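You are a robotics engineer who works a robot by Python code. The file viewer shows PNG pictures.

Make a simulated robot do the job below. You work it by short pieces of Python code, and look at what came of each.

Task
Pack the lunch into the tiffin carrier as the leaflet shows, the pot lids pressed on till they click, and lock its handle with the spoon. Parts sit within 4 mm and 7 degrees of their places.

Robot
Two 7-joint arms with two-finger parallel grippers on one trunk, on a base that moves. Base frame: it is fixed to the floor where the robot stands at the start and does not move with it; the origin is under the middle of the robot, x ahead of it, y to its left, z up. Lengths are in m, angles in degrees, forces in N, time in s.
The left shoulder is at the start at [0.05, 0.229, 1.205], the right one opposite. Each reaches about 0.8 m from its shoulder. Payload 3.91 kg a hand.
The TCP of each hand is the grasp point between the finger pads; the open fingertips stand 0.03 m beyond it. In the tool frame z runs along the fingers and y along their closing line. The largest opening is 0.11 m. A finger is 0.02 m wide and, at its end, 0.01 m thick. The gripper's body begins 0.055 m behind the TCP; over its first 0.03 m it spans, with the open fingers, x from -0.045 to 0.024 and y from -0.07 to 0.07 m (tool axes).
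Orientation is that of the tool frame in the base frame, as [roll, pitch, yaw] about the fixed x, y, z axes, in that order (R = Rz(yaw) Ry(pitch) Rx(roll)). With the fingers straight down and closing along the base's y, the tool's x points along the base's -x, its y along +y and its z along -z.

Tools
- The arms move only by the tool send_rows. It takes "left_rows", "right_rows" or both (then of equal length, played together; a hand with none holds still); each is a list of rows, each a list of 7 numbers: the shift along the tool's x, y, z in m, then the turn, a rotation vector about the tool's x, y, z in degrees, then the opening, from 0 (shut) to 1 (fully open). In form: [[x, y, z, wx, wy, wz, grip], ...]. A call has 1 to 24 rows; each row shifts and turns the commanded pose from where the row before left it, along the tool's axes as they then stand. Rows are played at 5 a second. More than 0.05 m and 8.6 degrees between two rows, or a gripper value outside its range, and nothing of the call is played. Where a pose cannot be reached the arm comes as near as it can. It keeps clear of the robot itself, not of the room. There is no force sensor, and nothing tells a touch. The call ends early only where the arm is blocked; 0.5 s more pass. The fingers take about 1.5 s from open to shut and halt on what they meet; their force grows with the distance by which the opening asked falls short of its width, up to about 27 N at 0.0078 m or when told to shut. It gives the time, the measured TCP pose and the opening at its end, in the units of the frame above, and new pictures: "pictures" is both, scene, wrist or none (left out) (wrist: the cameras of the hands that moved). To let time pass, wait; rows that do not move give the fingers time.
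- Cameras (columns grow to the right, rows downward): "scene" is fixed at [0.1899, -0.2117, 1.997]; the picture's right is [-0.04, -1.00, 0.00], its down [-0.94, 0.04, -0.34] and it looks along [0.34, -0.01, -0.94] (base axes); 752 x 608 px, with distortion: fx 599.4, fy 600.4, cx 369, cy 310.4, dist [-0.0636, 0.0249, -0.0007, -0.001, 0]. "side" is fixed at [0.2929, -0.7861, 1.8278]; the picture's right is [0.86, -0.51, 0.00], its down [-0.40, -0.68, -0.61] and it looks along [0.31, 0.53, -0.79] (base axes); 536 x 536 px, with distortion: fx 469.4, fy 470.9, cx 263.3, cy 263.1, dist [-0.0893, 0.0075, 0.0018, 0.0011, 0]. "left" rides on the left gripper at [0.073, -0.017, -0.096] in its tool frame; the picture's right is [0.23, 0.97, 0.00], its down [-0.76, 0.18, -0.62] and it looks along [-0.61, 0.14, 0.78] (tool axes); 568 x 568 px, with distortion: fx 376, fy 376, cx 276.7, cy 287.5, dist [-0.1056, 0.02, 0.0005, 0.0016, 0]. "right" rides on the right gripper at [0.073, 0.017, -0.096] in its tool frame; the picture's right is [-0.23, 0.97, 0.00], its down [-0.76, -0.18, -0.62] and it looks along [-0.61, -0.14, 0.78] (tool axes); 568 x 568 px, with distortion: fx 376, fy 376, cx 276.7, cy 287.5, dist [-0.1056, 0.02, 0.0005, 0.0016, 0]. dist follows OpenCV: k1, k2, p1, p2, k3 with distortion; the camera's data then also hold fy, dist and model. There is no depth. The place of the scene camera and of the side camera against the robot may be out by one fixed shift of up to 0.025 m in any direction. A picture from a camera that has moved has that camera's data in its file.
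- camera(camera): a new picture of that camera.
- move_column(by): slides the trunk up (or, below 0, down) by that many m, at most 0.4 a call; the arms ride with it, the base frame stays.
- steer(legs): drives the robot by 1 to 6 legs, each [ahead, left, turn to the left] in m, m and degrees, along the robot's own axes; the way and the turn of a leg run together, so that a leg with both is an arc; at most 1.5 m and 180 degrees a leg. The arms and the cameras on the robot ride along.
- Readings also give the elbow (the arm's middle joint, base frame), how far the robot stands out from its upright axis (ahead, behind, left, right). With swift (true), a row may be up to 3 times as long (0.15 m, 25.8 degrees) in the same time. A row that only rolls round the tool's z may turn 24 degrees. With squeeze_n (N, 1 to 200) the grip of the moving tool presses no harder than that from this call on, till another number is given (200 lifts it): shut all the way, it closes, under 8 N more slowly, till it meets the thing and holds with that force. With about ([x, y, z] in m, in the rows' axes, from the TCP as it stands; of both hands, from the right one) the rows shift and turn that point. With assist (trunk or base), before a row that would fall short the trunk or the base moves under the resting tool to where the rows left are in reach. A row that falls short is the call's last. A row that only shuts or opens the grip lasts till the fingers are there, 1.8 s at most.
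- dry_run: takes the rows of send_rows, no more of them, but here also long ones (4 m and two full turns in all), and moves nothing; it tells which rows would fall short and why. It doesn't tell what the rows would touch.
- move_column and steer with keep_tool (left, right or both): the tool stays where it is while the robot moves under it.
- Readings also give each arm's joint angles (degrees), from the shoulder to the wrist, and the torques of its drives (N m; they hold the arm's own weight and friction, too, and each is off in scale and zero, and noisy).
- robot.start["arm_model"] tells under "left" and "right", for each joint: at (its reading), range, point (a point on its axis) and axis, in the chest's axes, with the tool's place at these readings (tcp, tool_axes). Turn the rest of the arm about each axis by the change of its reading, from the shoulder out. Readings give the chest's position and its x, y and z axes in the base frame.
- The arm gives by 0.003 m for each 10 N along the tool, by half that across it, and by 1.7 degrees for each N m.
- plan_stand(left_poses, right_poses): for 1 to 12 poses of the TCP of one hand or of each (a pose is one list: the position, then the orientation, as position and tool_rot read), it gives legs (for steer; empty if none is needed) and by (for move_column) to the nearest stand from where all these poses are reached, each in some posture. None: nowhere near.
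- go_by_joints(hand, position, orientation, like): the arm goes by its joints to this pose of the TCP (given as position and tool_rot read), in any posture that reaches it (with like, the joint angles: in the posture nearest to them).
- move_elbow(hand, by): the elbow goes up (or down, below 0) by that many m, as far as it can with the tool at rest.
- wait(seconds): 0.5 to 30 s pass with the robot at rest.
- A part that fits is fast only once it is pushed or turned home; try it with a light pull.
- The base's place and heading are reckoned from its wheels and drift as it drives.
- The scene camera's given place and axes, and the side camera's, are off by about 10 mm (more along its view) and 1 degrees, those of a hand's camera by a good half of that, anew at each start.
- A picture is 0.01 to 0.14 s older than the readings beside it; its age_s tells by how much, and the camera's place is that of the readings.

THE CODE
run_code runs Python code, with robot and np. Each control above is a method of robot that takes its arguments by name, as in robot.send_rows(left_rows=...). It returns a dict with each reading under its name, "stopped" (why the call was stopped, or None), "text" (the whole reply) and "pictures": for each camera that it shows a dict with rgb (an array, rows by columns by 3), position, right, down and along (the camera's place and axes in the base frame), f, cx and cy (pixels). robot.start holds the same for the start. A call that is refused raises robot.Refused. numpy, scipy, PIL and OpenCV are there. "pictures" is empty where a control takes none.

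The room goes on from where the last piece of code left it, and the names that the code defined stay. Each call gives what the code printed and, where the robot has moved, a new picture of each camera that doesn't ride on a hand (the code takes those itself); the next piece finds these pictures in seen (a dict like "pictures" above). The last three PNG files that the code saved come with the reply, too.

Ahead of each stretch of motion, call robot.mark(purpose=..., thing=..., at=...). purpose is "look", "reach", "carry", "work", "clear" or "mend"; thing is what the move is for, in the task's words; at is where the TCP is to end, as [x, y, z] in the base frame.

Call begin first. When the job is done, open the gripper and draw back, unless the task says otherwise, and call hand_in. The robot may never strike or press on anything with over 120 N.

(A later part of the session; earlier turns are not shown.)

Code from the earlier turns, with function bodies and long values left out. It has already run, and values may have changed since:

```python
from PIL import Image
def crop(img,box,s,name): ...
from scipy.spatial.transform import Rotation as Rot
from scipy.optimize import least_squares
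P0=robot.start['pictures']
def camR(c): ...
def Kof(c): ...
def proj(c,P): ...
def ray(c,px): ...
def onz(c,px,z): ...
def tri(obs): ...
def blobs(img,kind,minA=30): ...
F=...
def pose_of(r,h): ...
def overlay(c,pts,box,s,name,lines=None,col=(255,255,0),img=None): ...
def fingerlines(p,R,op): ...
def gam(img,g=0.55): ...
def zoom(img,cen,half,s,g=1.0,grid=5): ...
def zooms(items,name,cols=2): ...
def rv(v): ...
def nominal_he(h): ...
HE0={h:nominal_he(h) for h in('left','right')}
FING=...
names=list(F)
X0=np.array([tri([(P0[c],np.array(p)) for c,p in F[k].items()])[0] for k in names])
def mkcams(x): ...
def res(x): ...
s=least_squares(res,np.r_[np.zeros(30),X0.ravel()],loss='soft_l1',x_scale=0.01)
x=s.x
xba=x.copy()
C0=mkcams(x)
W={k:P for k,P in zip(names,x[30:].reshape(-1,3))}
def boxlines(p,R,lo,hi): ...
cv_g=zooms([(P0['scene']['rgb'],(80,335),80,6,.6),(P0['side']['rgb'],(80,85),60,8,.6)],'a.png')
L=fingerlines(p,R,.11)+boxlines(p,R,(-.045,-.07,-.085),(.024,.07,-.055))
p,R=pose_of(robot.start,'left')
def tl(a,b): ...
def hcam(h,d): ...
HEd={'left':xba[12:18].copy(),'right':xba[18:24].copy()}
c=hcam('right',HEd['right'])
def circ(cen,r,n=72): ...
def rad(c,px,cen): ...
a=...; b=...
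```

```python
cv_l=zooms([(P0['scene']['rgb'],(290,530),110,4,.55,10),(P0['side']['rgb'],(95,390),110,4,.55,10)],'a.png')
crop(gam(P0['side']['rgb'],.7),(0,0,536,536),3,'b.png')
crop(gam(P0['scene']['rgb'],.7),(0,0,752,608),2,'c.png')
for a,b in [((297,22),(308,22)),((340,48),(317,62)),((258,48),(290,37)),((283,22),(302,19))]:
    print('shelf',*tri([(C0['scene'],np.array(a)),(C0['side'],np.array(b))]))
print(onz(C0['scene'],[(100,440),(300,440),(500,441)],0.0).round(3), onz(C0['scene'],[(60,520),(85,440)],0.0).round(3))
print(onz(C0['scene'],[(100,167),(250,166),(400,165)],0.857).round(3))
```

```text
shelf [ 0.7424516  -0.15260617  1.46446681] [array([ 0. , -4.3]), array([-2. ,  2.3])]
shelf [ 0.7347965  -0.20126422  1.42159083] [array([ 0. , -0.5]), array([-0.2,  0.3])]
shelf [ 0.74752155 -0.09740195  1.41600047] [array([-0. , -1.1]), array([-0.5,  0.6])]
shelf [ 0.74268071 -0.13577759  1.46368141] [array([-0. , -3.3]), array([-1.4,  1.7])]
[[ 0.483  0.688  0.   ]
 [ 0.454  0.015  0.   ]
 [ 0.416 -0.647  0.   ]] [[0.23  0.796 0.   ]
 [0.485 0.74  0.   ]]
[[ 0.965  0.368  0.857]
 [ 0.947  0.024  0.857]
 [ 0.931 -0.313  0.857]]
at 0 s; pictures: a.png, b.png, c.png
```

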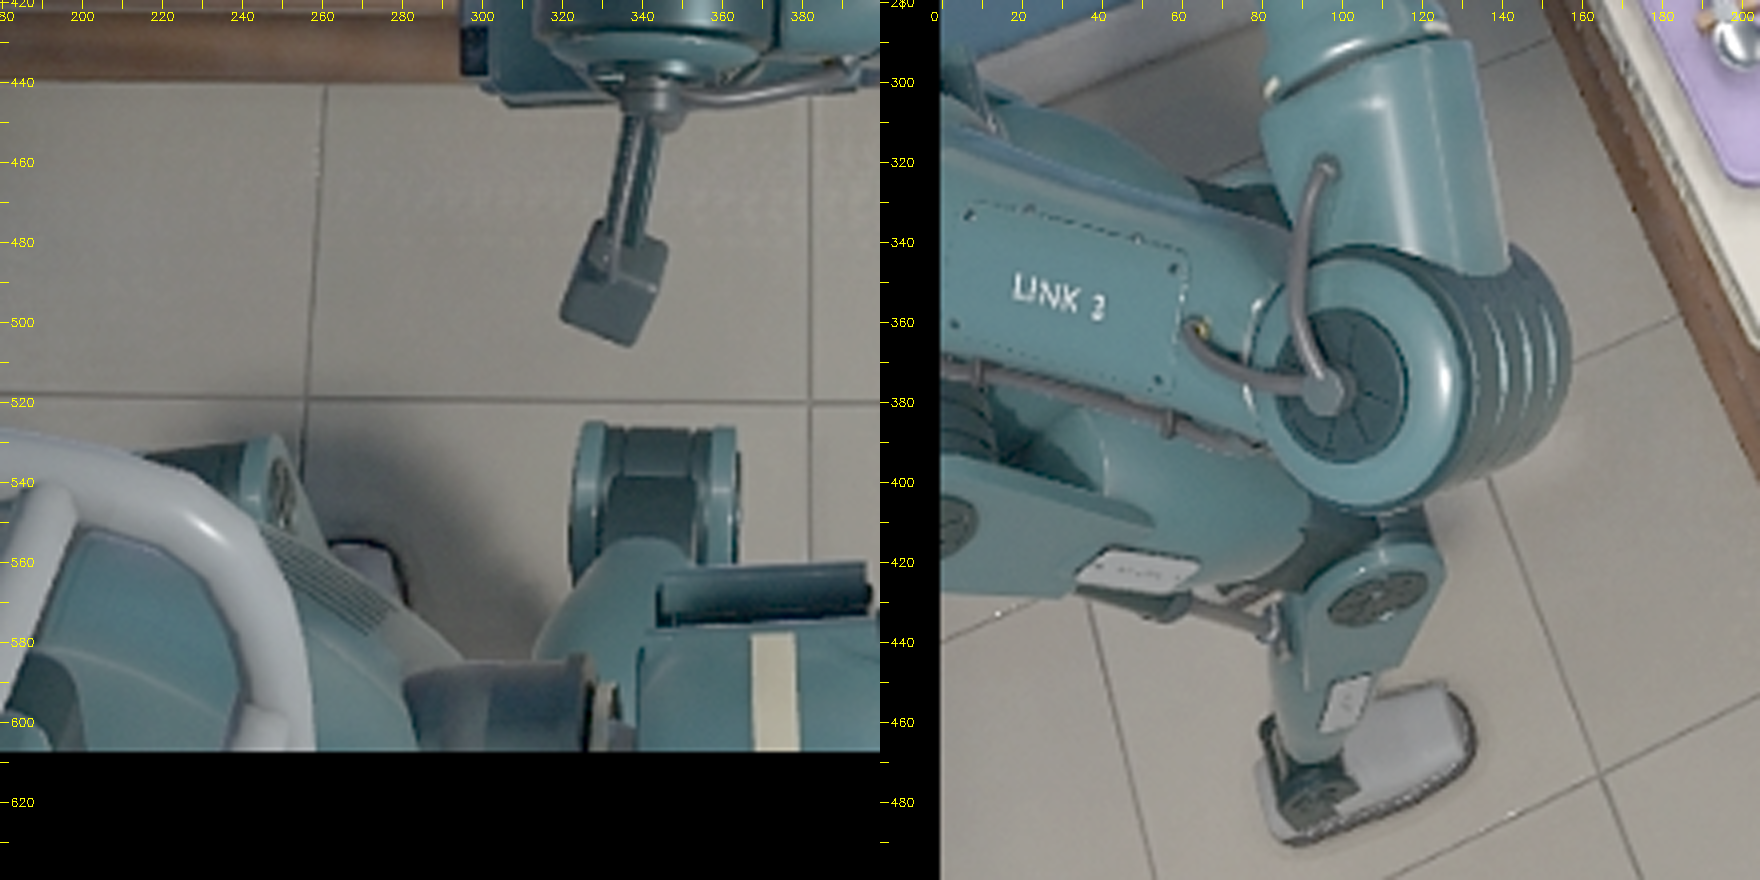

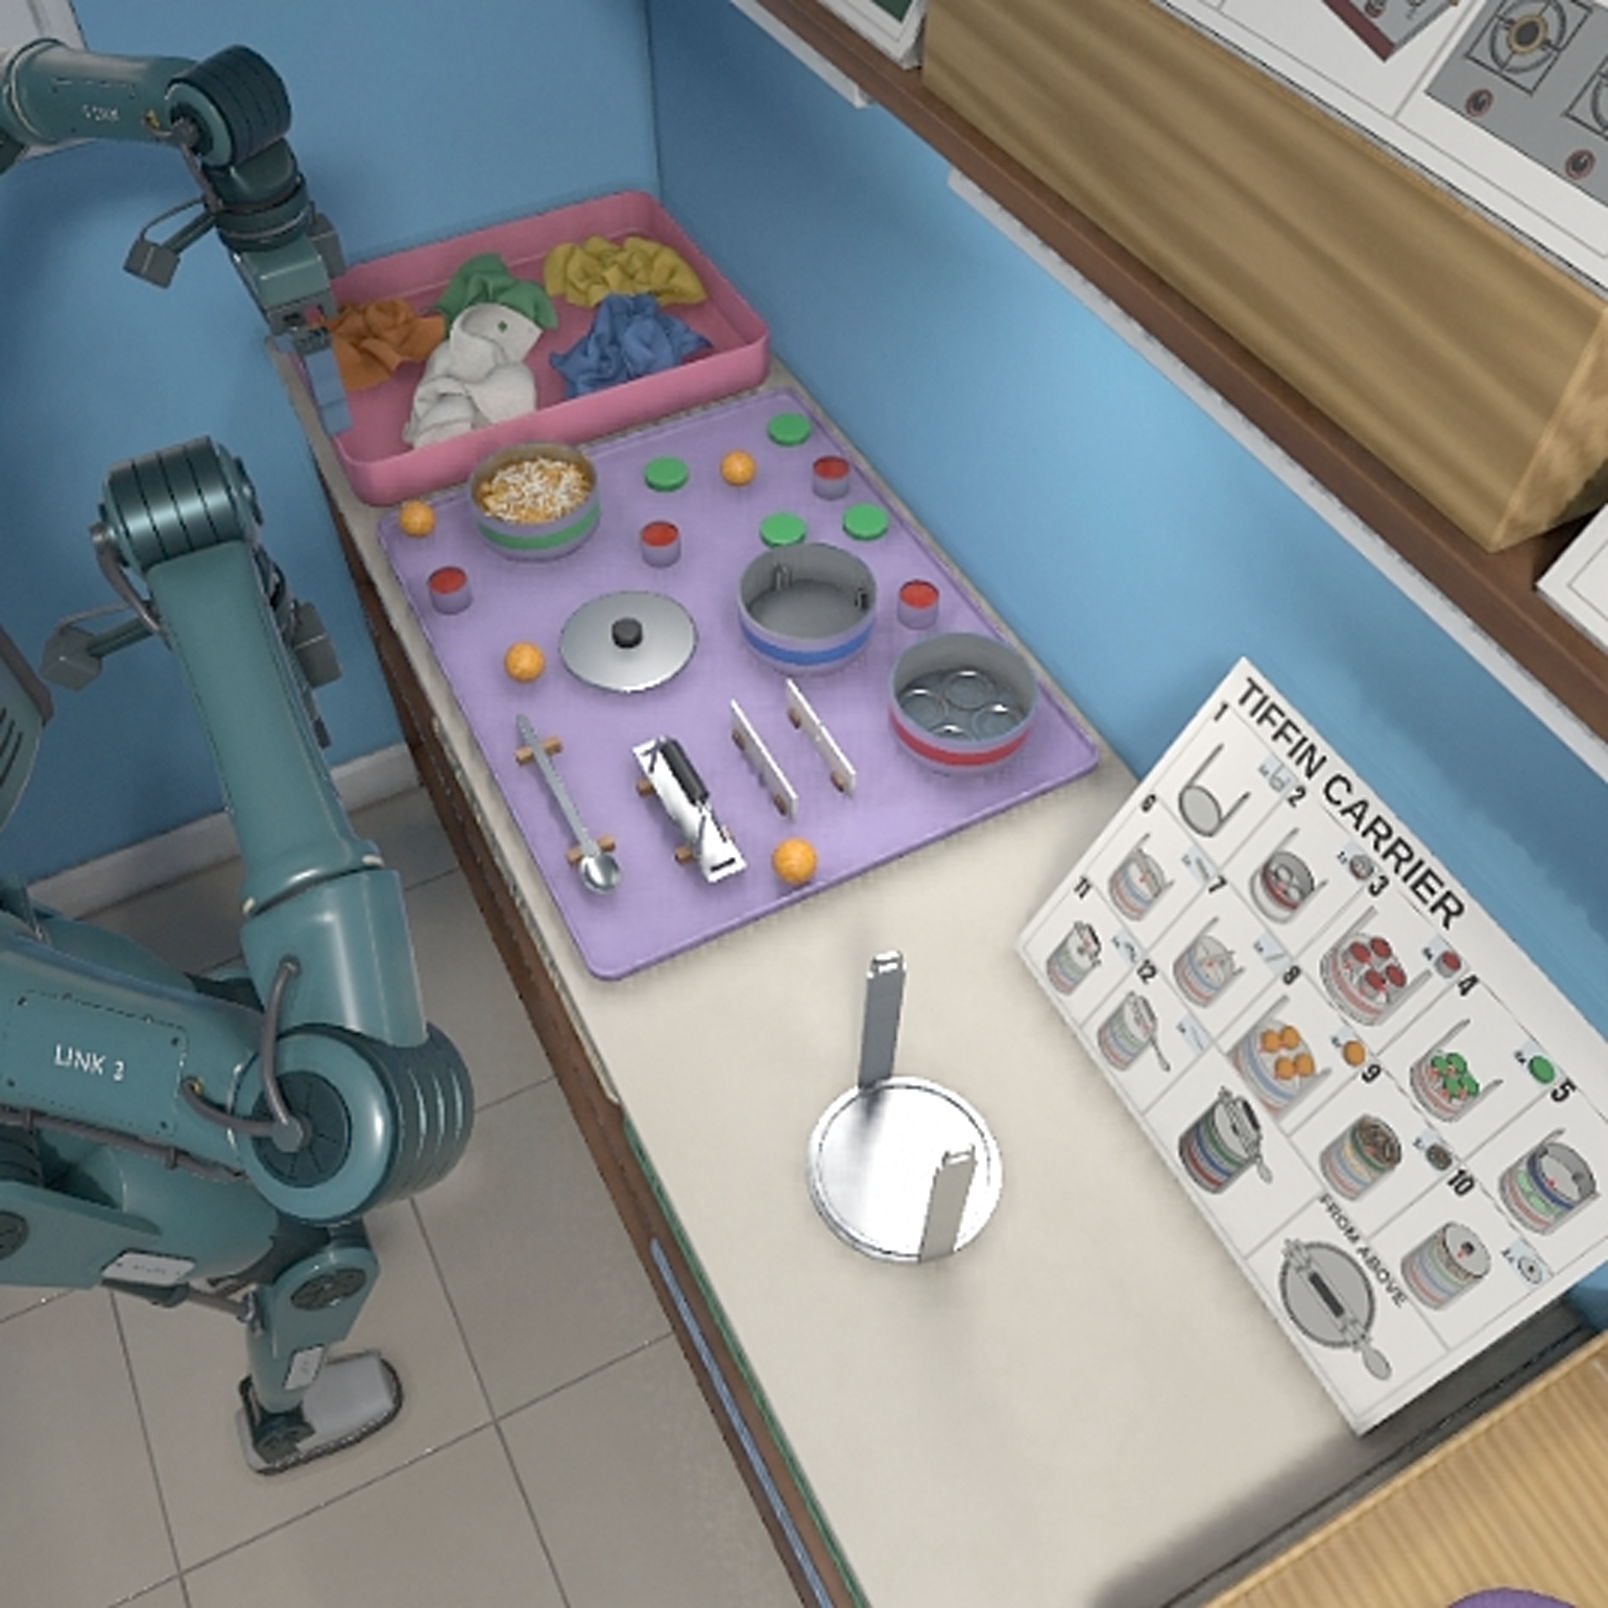

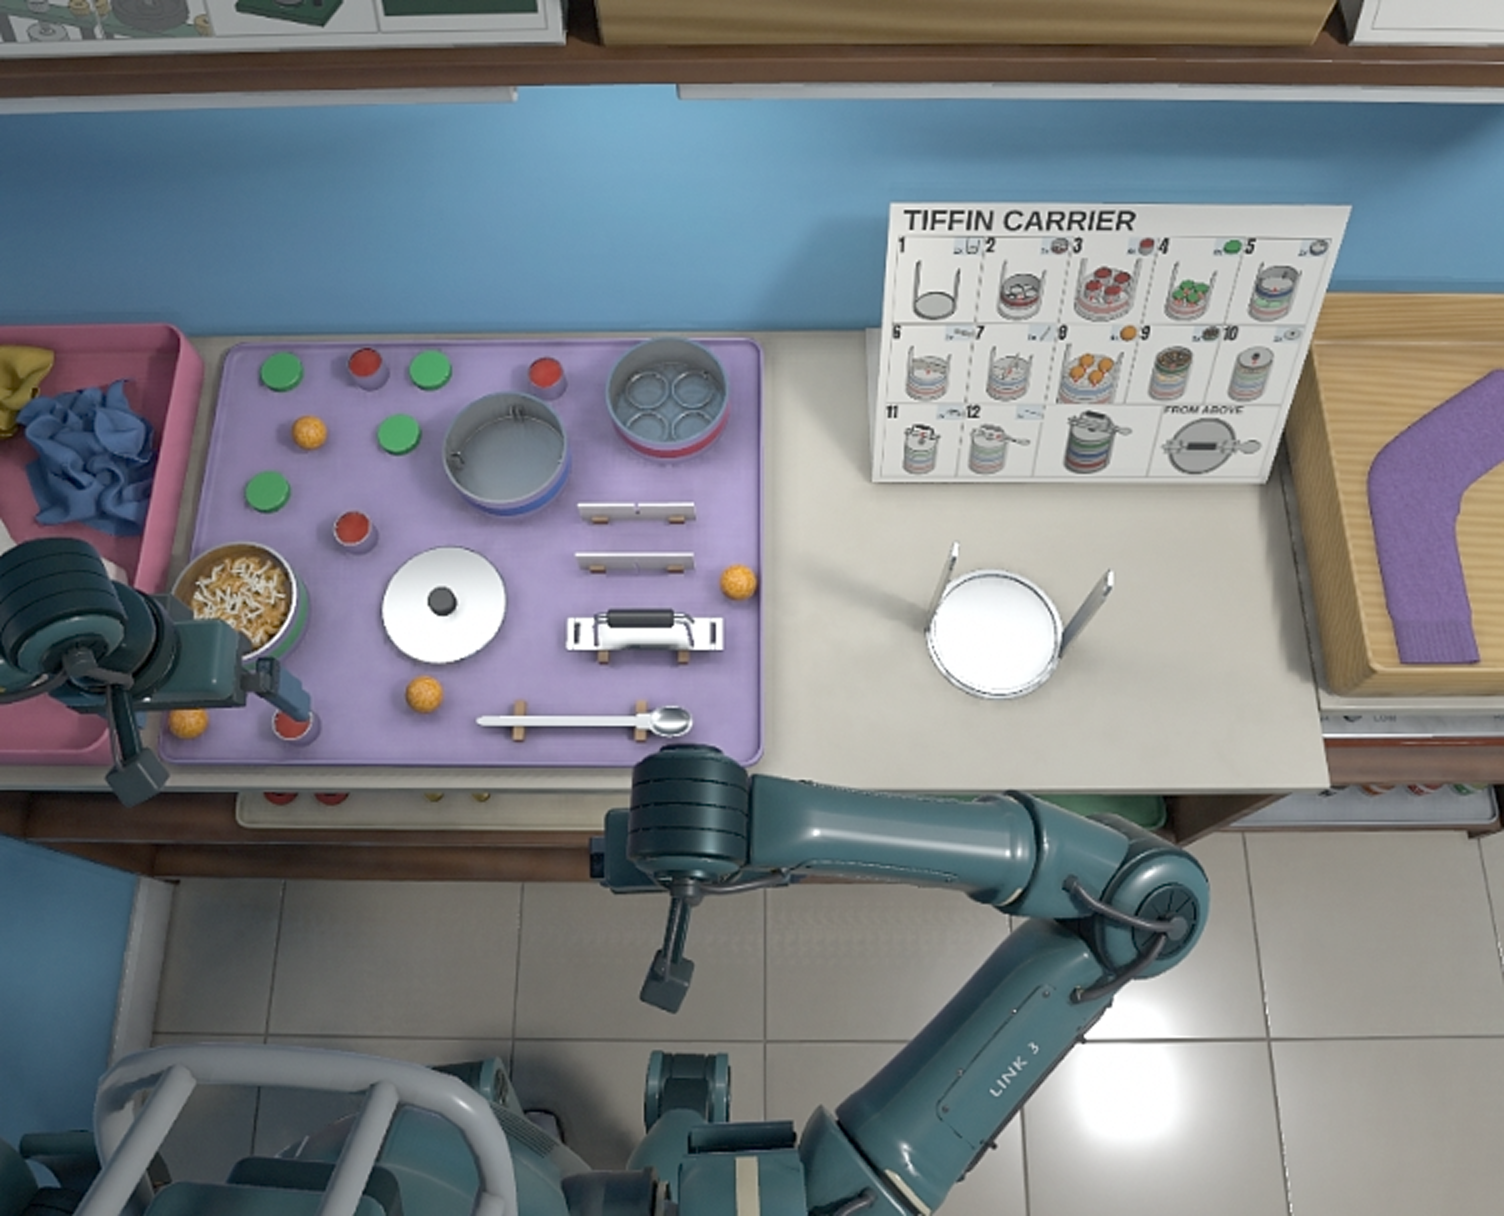

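```python
AM=robot.start['arm_model']
def fk(h,q,full=False):
    m=AM[h];R=np.eye(3);t=np.zeros(3);pts=[];axs=[]
    for i in range(7):
        a=np.array(m['axis'][i]);a=a/np.linalg.norm(a);p=np.array(m['point'][i])
        pts.append(R@p+t);axs.append(R@a)
        Ri=rv(a*np.radians(q[i]-m['at'][i]));t=R@(p-Ri@p)+t;R=R@Ri
    T=np.array(m['tool_axes']).T;u,_,vt=np.linalg.svd(T);T=u@vt
    out=(R@np.array(m['tcp'])+t,R@T)
    return out+(np.array(pts),np.array(axs)) if full else out
def Rt(psi,th=0,roll=0):
    e=np.array([np.cos(np.radians(psi)),np.sin(np.radians(psi)),0]);Z=np.array([0,0,1.]);c,s=np.cos(np.radians(th)),np.sin(np.radians(th))
    z=-(c*Z+s*e);x=c*e-s*Z
    return np.c_[x,np.cross(z,x),z]@rv(np.array([np.radians(roll),0,0]))
def psith(R):
    y=R[:,1];psi=np.degrees(np.arctan2(y[1],y[0]))+90
    e=np.array([np.cos(np.radians(psi)),np.sin(np.radians(psi)),0])
    return psi%360,np.degrees(np.arctan2(-R[:,2]@e,-R[2,2])),np.degrees(np.arcsin(y[2]))
def Rz(a): return rv(np.array([0,0,np.radians(a)]))
def ik(h,p,R,q0,chest,it=60,center=0.0):
    cp,cR=chest;p=cR.T@(p-cp);R=cR.T@R;q=np.array(q0,float);rg=np.array(AM[h]['range'])
    for k in range(it):
        tp,tR,pts,axs=fk(h,q,True)
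        e=np.r_[p-tp,0.3*Rot.from_matrix(R@tR.T).as_rotvec()]
        if np.linalg.norm(e)<2e-5 and (center==0 or k>it//2): break
        J=np.vstack([np.cross(axs,tp-pts).T,0.3*axs.T])
        m=np.minimum(q-rg[:,0],rg[:,1]-q);w=np.clip(m/15,0.02,1)
        Jw=J*w;Ji=(w[:,None]*Jw.T)@np.linalg.inv(Jw@Jw.T+1e-5*np.eye(6))
        dq=Ji@e
        if center:
            g=np.clip(25-(q-rg[:,0]),0,None)-np.clip(25-(rg[:,1]-q),0,None)
            dq+=(np.eye(7)-np.linalg.pinv(J)@J)@np.radians(g)*center
        dq=np.degrees(dq);dq*=min(1,15/max(1e-9,np.abs(dq).max()));q=np.clip(q+dq,rg[:,0]+.01,rg[:,1]-.01)
    tp,tR,pts,axs=fk(h,q,True)
    return q,np.linalg.norm(np.r_[p-tp,0.3*Rot.from_matrix(R@tR.T).as_rotvec()]),pts@cR.T+cp
def margin(h,q):
    rg=np.array(AM[h]['range']);return np.minimum(q-rg[:,0],rg[:,1]-q)
FR=np.array([0.561,-0.484,0.857]);UA=75.7
def ed(a): return np.array([np.cos(np.radians(a)),np.sin(np.radians(a)),0])
def tcp_from_tip(tip,R): return np.asarray(tip)-0.03*R[:,2]
qL0=np.array(robot.start['left_joint angles']);qR0=np.array(robot.start['right_joint angles'])
def test(chest,poses,h='left'):
    for n,tip,psi,th in poses:
        R=Rt(psi,th);best=None
        for j7 in(-140,-60,30,120):
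            q0=(qL0 if h=='left' else qR0).copy();q0[6]=j7
            q,e,pts=ik(h,tcp_from_tip(tip,R),R,q0,chest,center=.3)
            sc=(e>1e-3,-margin(h,q).min())
            if best is None or sc<best[0]: best=(sc,q,e,pts)
        print(f'{n:8s} psi{psi:6.0f} err{best[2]:.3f}',best[1].round(0),'elbow',best[3][3].round(2))
poses=[('G1',[.903,.264,.868],215,20),('G2',[.895,.098,.868],215,20),('R1',[.894,.165,.875],215,20),('R2',[.87,-.032,.875],190,20),('O4',[.503,.319,.875],270,20),('R4',[.496,.211,.875],330,20),('O2',[.519,.086,.875],330,20),
 ('redA',[.765,-.161,.89],87,0),('redB',[.765,-.161,.89],267,0),('div',[.705,-.127,.88],267,0),('green',[.553,.277,.89],267,0),('lid',[.617,.072,.875],267,0)]
for a in(120.7,210.7,300.7,30.7): poses.append(('pot',FR-0.034*ed(a)+[0,0,.02],a,20))
poses+=[('tier',FR+0.063*ed(UA+90)+[0,0,.03],UA+180,0),('tier',FR+0.063*ed(UA+90)+[0,0,.03],UA,0),('tierhi',FR+0.063*ed(UA+90)+[0,0,.25],UA+180,0),('lidhi',FR+[0,0,.24],UA+180,0),('handlehi',FR+[0,0,.27],UA+180,0)]
for ch in[(0.15,-0.19,-35,1.205)]:
    print(ch);test((np.array([ch[0],ch[1],ch[3]]),Rz(ch[2])),poses)
```

```text
(0.15, -0.19, -35, 1.205)
G1       psi   215 err0.000 [  83.   75. -122.   37.  -70.   49. -149.] elbow [0.57 0.16 1.18]
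G2       psi   215 err0.000 [  91.   74. -118.   66.  -98.   56. -111.] elbow [0.58 0.15 1.2 ]
R1       psi   215 err0.000 [  92.   79. -120.   61.  -94.   54. -122.] elbow [0.56 0.17 1.2 ]
R2       psi   190 err0.000 [  94.   70. -118.   81. -104.   55. -116.] elbow [0.59 0.13 1.2 ]
O4       psi   270 err0.000 [  60.  136. -112.  117. -114.   49.  -60.] elbow [0.3  0.26 1.3 ]
R4       psi   330 err0.000 [  52.    7.  100.  120.  108.   94. -124.] elbow [ 0.55 -0.12  1.01]
O2       psi   330 err0.000 [  98.  113. -123.  129. -101.   90.   23.] elbow [0.4  0.27 1.18]
redA     psi    87 err0.000 [ 100.   57. -122.   87.  -83.   67.  148.] elbow [0.61 0.07 1.23]
redB     psi   267 err0.000 [  90.   60. -108.   87.  -89.   73.  -31.] elbow [0.61 0.08 1.2 ]
div      psi   267 err0.000 [  91.   70. -111.  104.  -94.   71.  -23.] elbow [0.59 0.13 1.2 ]
green    psi   267 err0.000 [  96.  140. -108.  107.  -99.   78.  -90.] elbow [0.26 0.27 1.18]
lid      psi   267 err0.000 [ 108.  115. -124.  122. -106.   79.  -48.] elbow [0.4  0.27 1.16]
pot      psi   121 err0.000 [  89.   11. -111.   82. -106.   56. -125.] elbow [ 0.6  -0.17  1.19]
pot      psi   211 err0.000 [  87.   -0. -110.   67.  -99.   84.  -44.] elbow [ 0.56 -0.22  1.18]
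pot      psi   301 err0.000 [  84.   -2. -106.   52.  -75.   91.   28.] elbow [ 0.56 -0.23  1.17]
pot      psi    31 err0.000 [  85.   11. -105.   69.  -71.   63.  117.] elbow [ 0.6  -0.18  1.17]
tier     psi   256 err0.000 [  87.    7. -105.   83.  -91.   75.    7.] elbow [ 0.59 -0.19  1.19]
tier     psi    76 err0.010 [  85.    9. -101.   84.  -94.   78. -172.] elbow [ 0.59 -0.19  1.17]
tierhi   psi   256 err0.000 [ 119.    7. -106.   82.  -59.   83.   -0.] elbow [ 0.56 -0.17  1.35]
lidhi    psi   256 err0.000 [ 115.    6. -108.   69.  -62.   86.  -11.] elbow [ 0.56 -0.18  1.33]
handlehi psi   256 err0.000 [ 117.    5. -107.   67.  -60.   89.  -12.] elbow [ 0.56 -0.18  1.34]
at 0 s; pictures: none, as the robot has not moved
```

```python
robot.mark(purpose='reach',thing='red tier on the tray',at=[0.55,-0.29,1.21])
r=robot.steer(legs=[[0.155,-0.145,-35]])
print(r['text'])
```

```text
time_s: 2.4
left_position: [0.533, -0.3005, 1.2134]
left_tool_rot: [180.0, 0.1, 145.6]
left_opening: 0.1101
left_joint angles: [123.7, 37.9, -97.5, 99.0, -61.7, 99.0, -118.3]
left_joint torques: [11.43, 0.35, 5.29, -3.34, 0.25, -0.31, 0.27]
left_elbow: [0.5471, -0.0027, 1.3459]
right_position: [0.2328, -0.5142, 1.1856]
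right_tool_rot: [-180.0, 0.0, 145.5]
right_opening: 0.11
right_joint angles: [96.5, 50.9, -57.9, 128.7, -61.5, 115.2, -94.5]
right_joint torques: [8.42, -0.9, 4.14, -2.17, 0.06, -0.09, -0.05]
right_elbow: [0.0513, -0.7098, 1.2386]
trunk travel left (down, up): [-0.425, 0.078]
robot x, y, heading: [0.1023, -0.1861, -34.6]
stands out: [0.467, 0.295, 0.468, 0.528]
chest position: [0.0986, -0.1878, 1.2052]
chest axes: [[0.8238, -0.5668, -0.0001], [0.5668, 0.8238, 0.0003], [-0.0001, -0.0002, 1.0]]
at 2 s; pictures: scene, side
```

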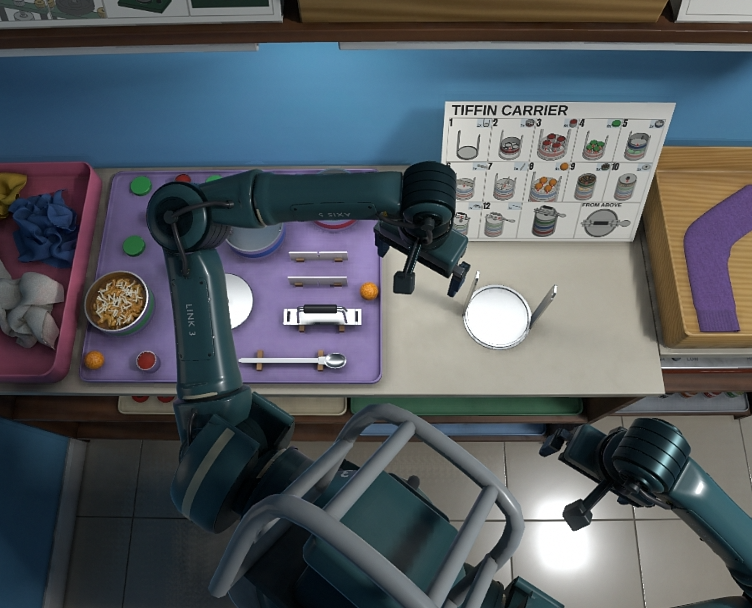

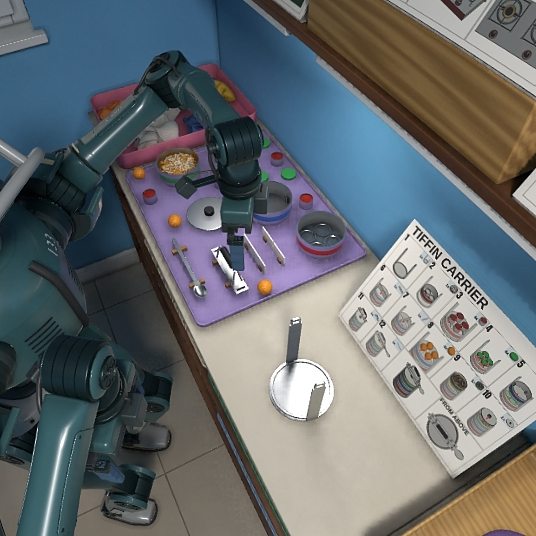

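```python
rA=r
PA={h:robot.camera(camera=h)['pictures'][h] for h in('left','right')}
PA.update({k:seen[k] for k in('scene','side')})
print(onz(C0['side'],[(171,385),(153,480),(126,422)],0.47).round(3), onz(C0['side'],[(171,437),(157,510)],0.02).round(3))
print(onz(C0['side'],[(222,420),(262,510),(215,405)],0.47).round(3))
crop(PA['left']['rgb'],(0,0,568,420),3,'a.png');crop(PA['right']['rgb'],(0,0,568,420),3,'b.png')
crop(gam(seen['side']['rgb'],.7),(0,250,300,536),4,'c.png')
```

```text
[[ 0.334 -0.154  0.47 ]
 [ 0.177 -0.382  0.47 ]
 [ 0.171 -0.193  0.47 ]] [[ 0.262 -0.138  0.02 ]
 [ 0.111 -0.35   0.02 ]]
[[ 0.419 -0.328  0.47 ]
 [ 0.398 -0.596  0.47 ]
 [ 0.422 -0.277  0.47 ]]
at 2 s; pictures: a.png, b.png, c.png
```

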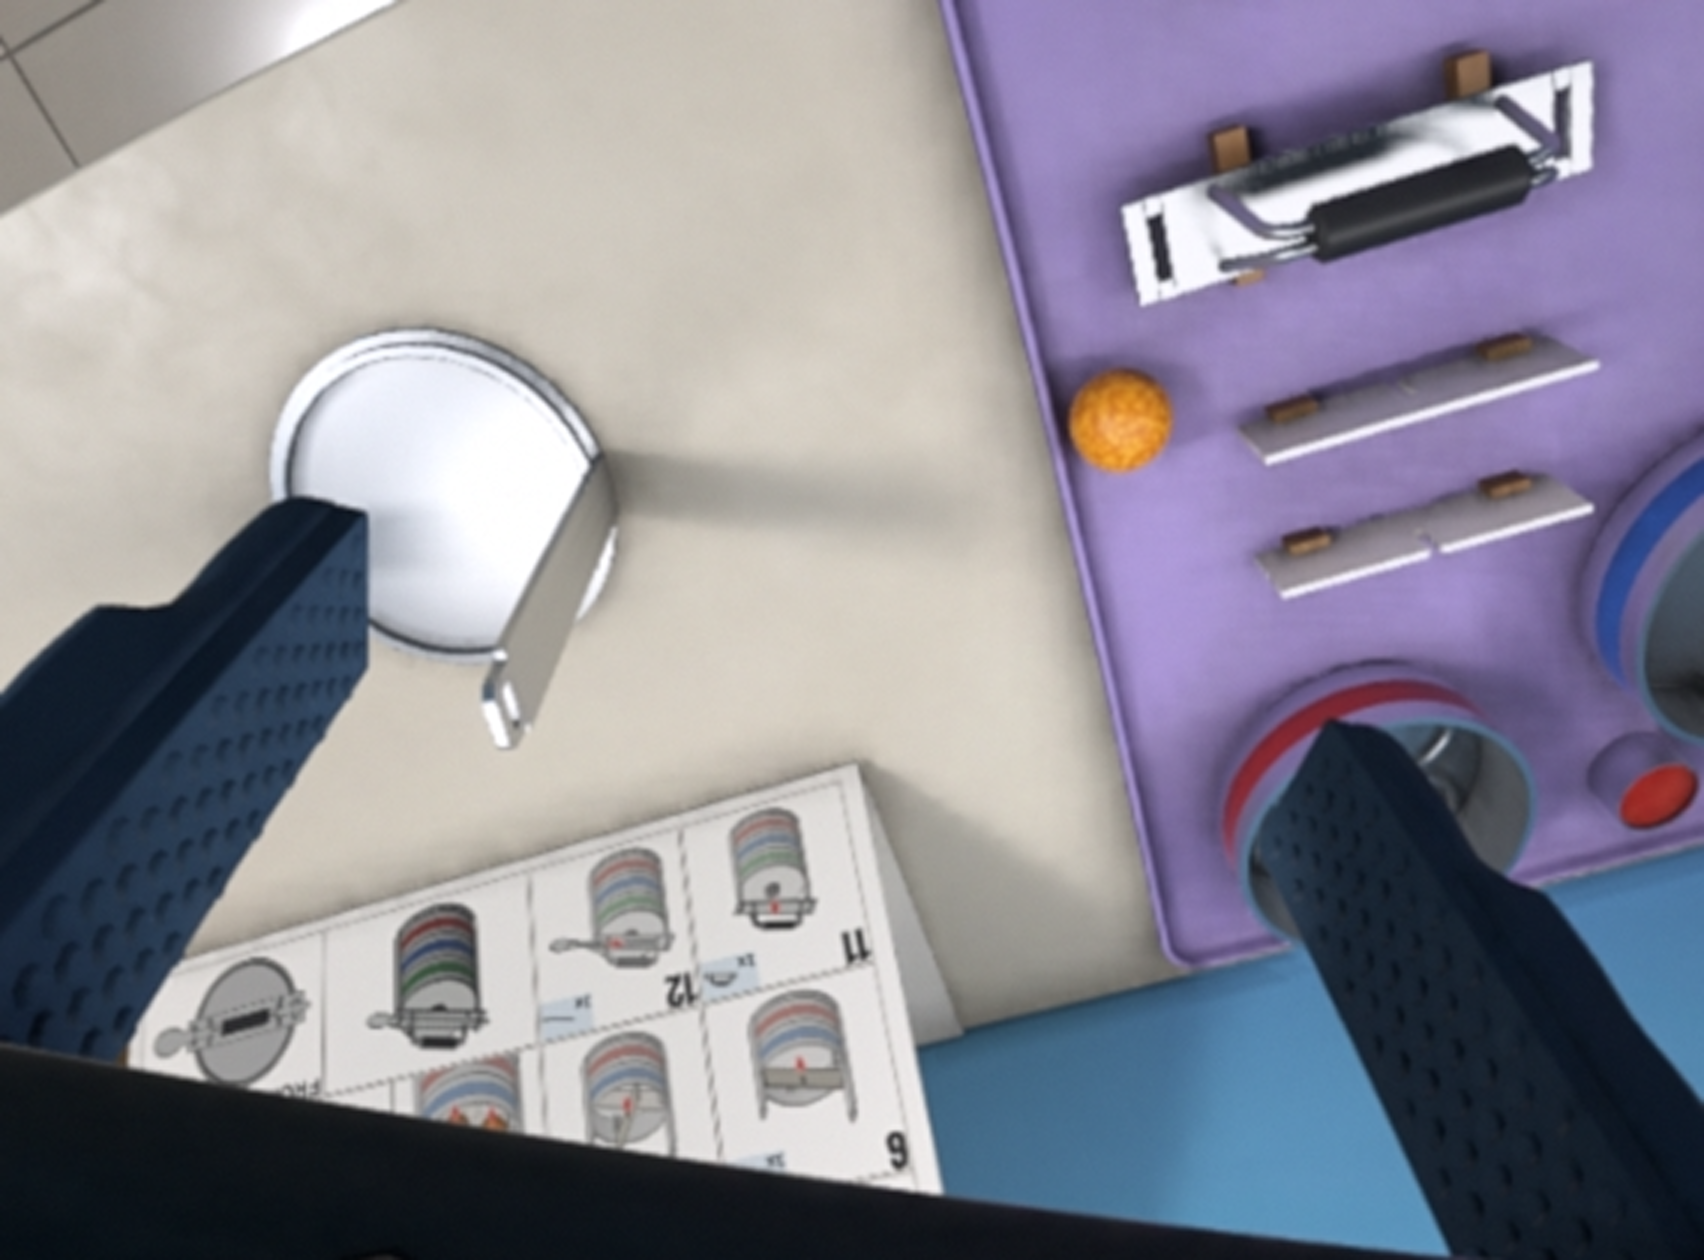

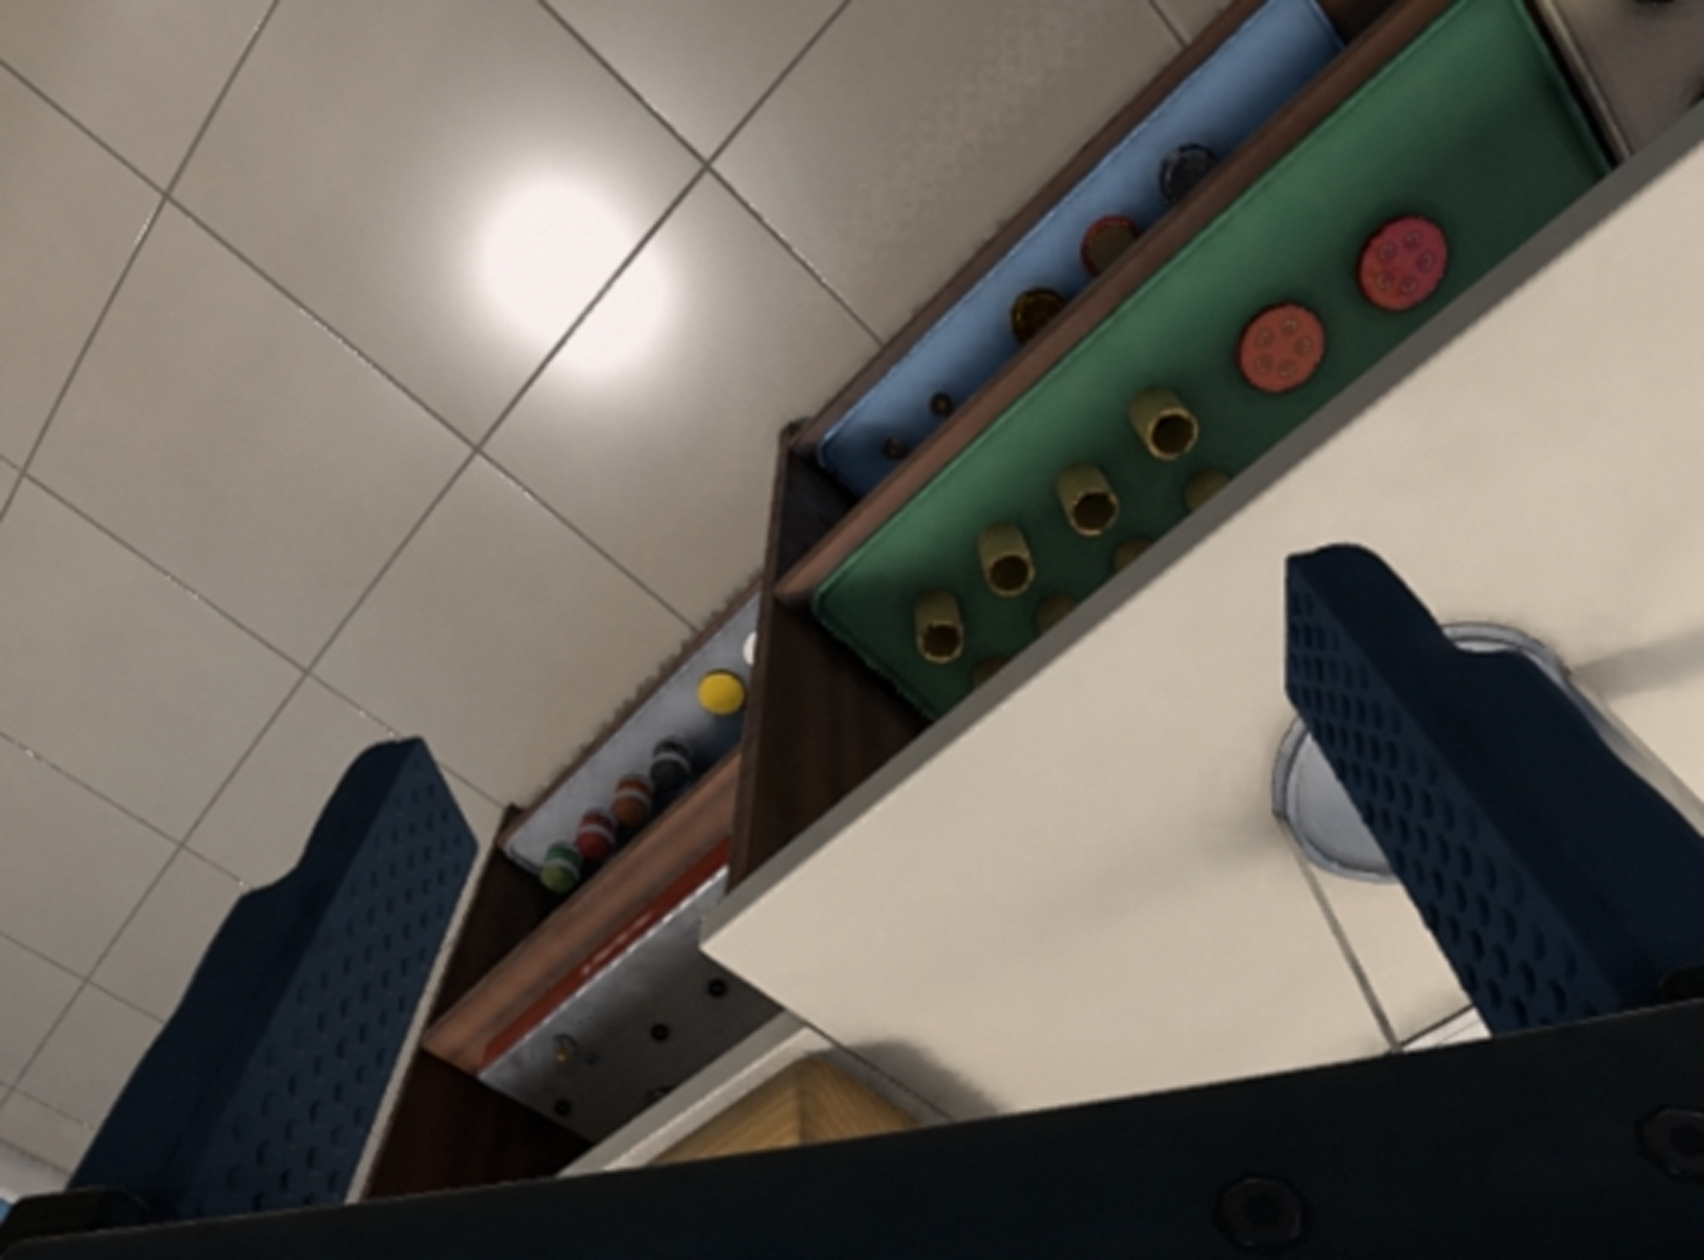

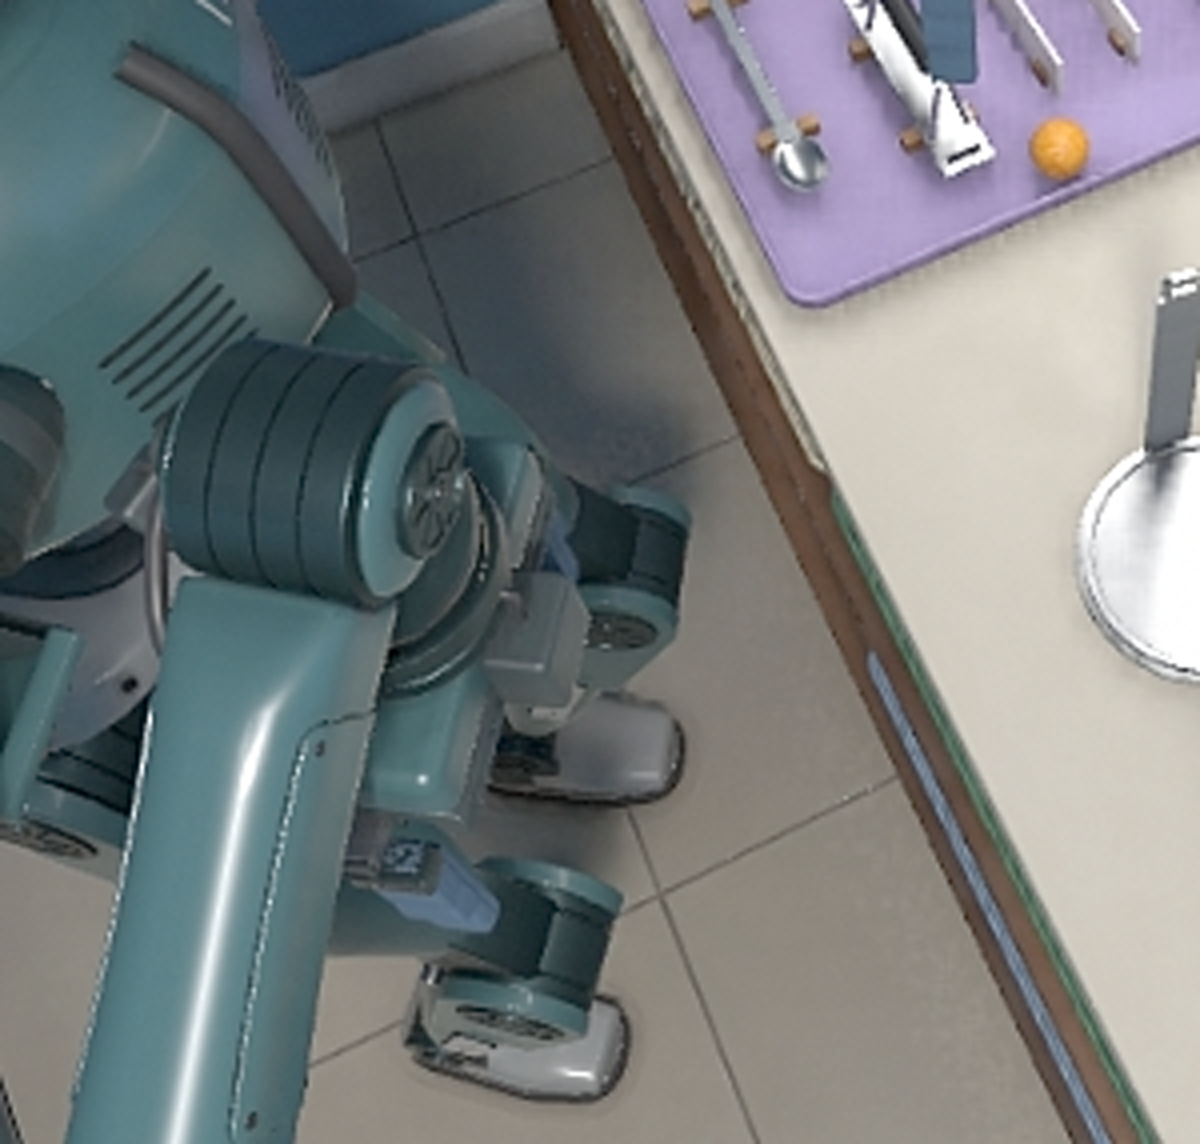

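```python
robot.mark(purpose='reach',thing='red tier on the tray',at=[0.56,-0.32,1.21])
r=robot.steer(legs=[[0.0175,0.040,-5]])
print(r['text']);rB=r
PB={h:robot.camera(camera=h)['pictures'][h] for h in('left','right')}
crop(PB['left']['rgb'],(0,0,568,420),3,'a.png')
```

```text
time_s: 5.6
left_position: [0.5548, -0.3111, 1.2118]
left_tool_rot: [180.0, 0.0, 141.8]
left_opening: 0.1101
left_joint angles: [123.7, 37.9, -97.5, 99.0, -61.7, 99.1, -118.3]
left_joint torques: [10.84, 0.26, 4.82, -3.48, 0.23, -0.3, 0.17]
left_elbow: [0.5884, -0.0154, 1.3448]
right_position: [0.2426, -0.5031, 1.186]
right_tool_rot: [-180.0, 0.1, 141.7]
right_opening: 0.11
right_joint angles: [96.5, 50.9, -57.9, 128.7, -61.5, 115.2, -94.5]
right_joint torques: [8.18, -0.71, 4.2, -2.12, -0.03, -0.05, -0.04]
right_elbow: [0.0472, -0.6919, 1.238]
trunk travel left (down, up): [-0.425, 0.078]
robot x, y, heading: [0.1308, -0.1733, -38.4]
stands out: [0.467, 0.295, 0.468, 0.528]
chest position: [0.131, -0.1679, 1.2045]
chest axes: [[0.7846, -0.62, 0.0], [0.62, 0.7846, 0.0], [0.0, 0.0, 1.0]]
stopped in leg 1: the robot was blocked (the scanner: something stands in the base's way); the commanded pose is now the measured one
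at 6 s; pictures: scene, side, a.png
```

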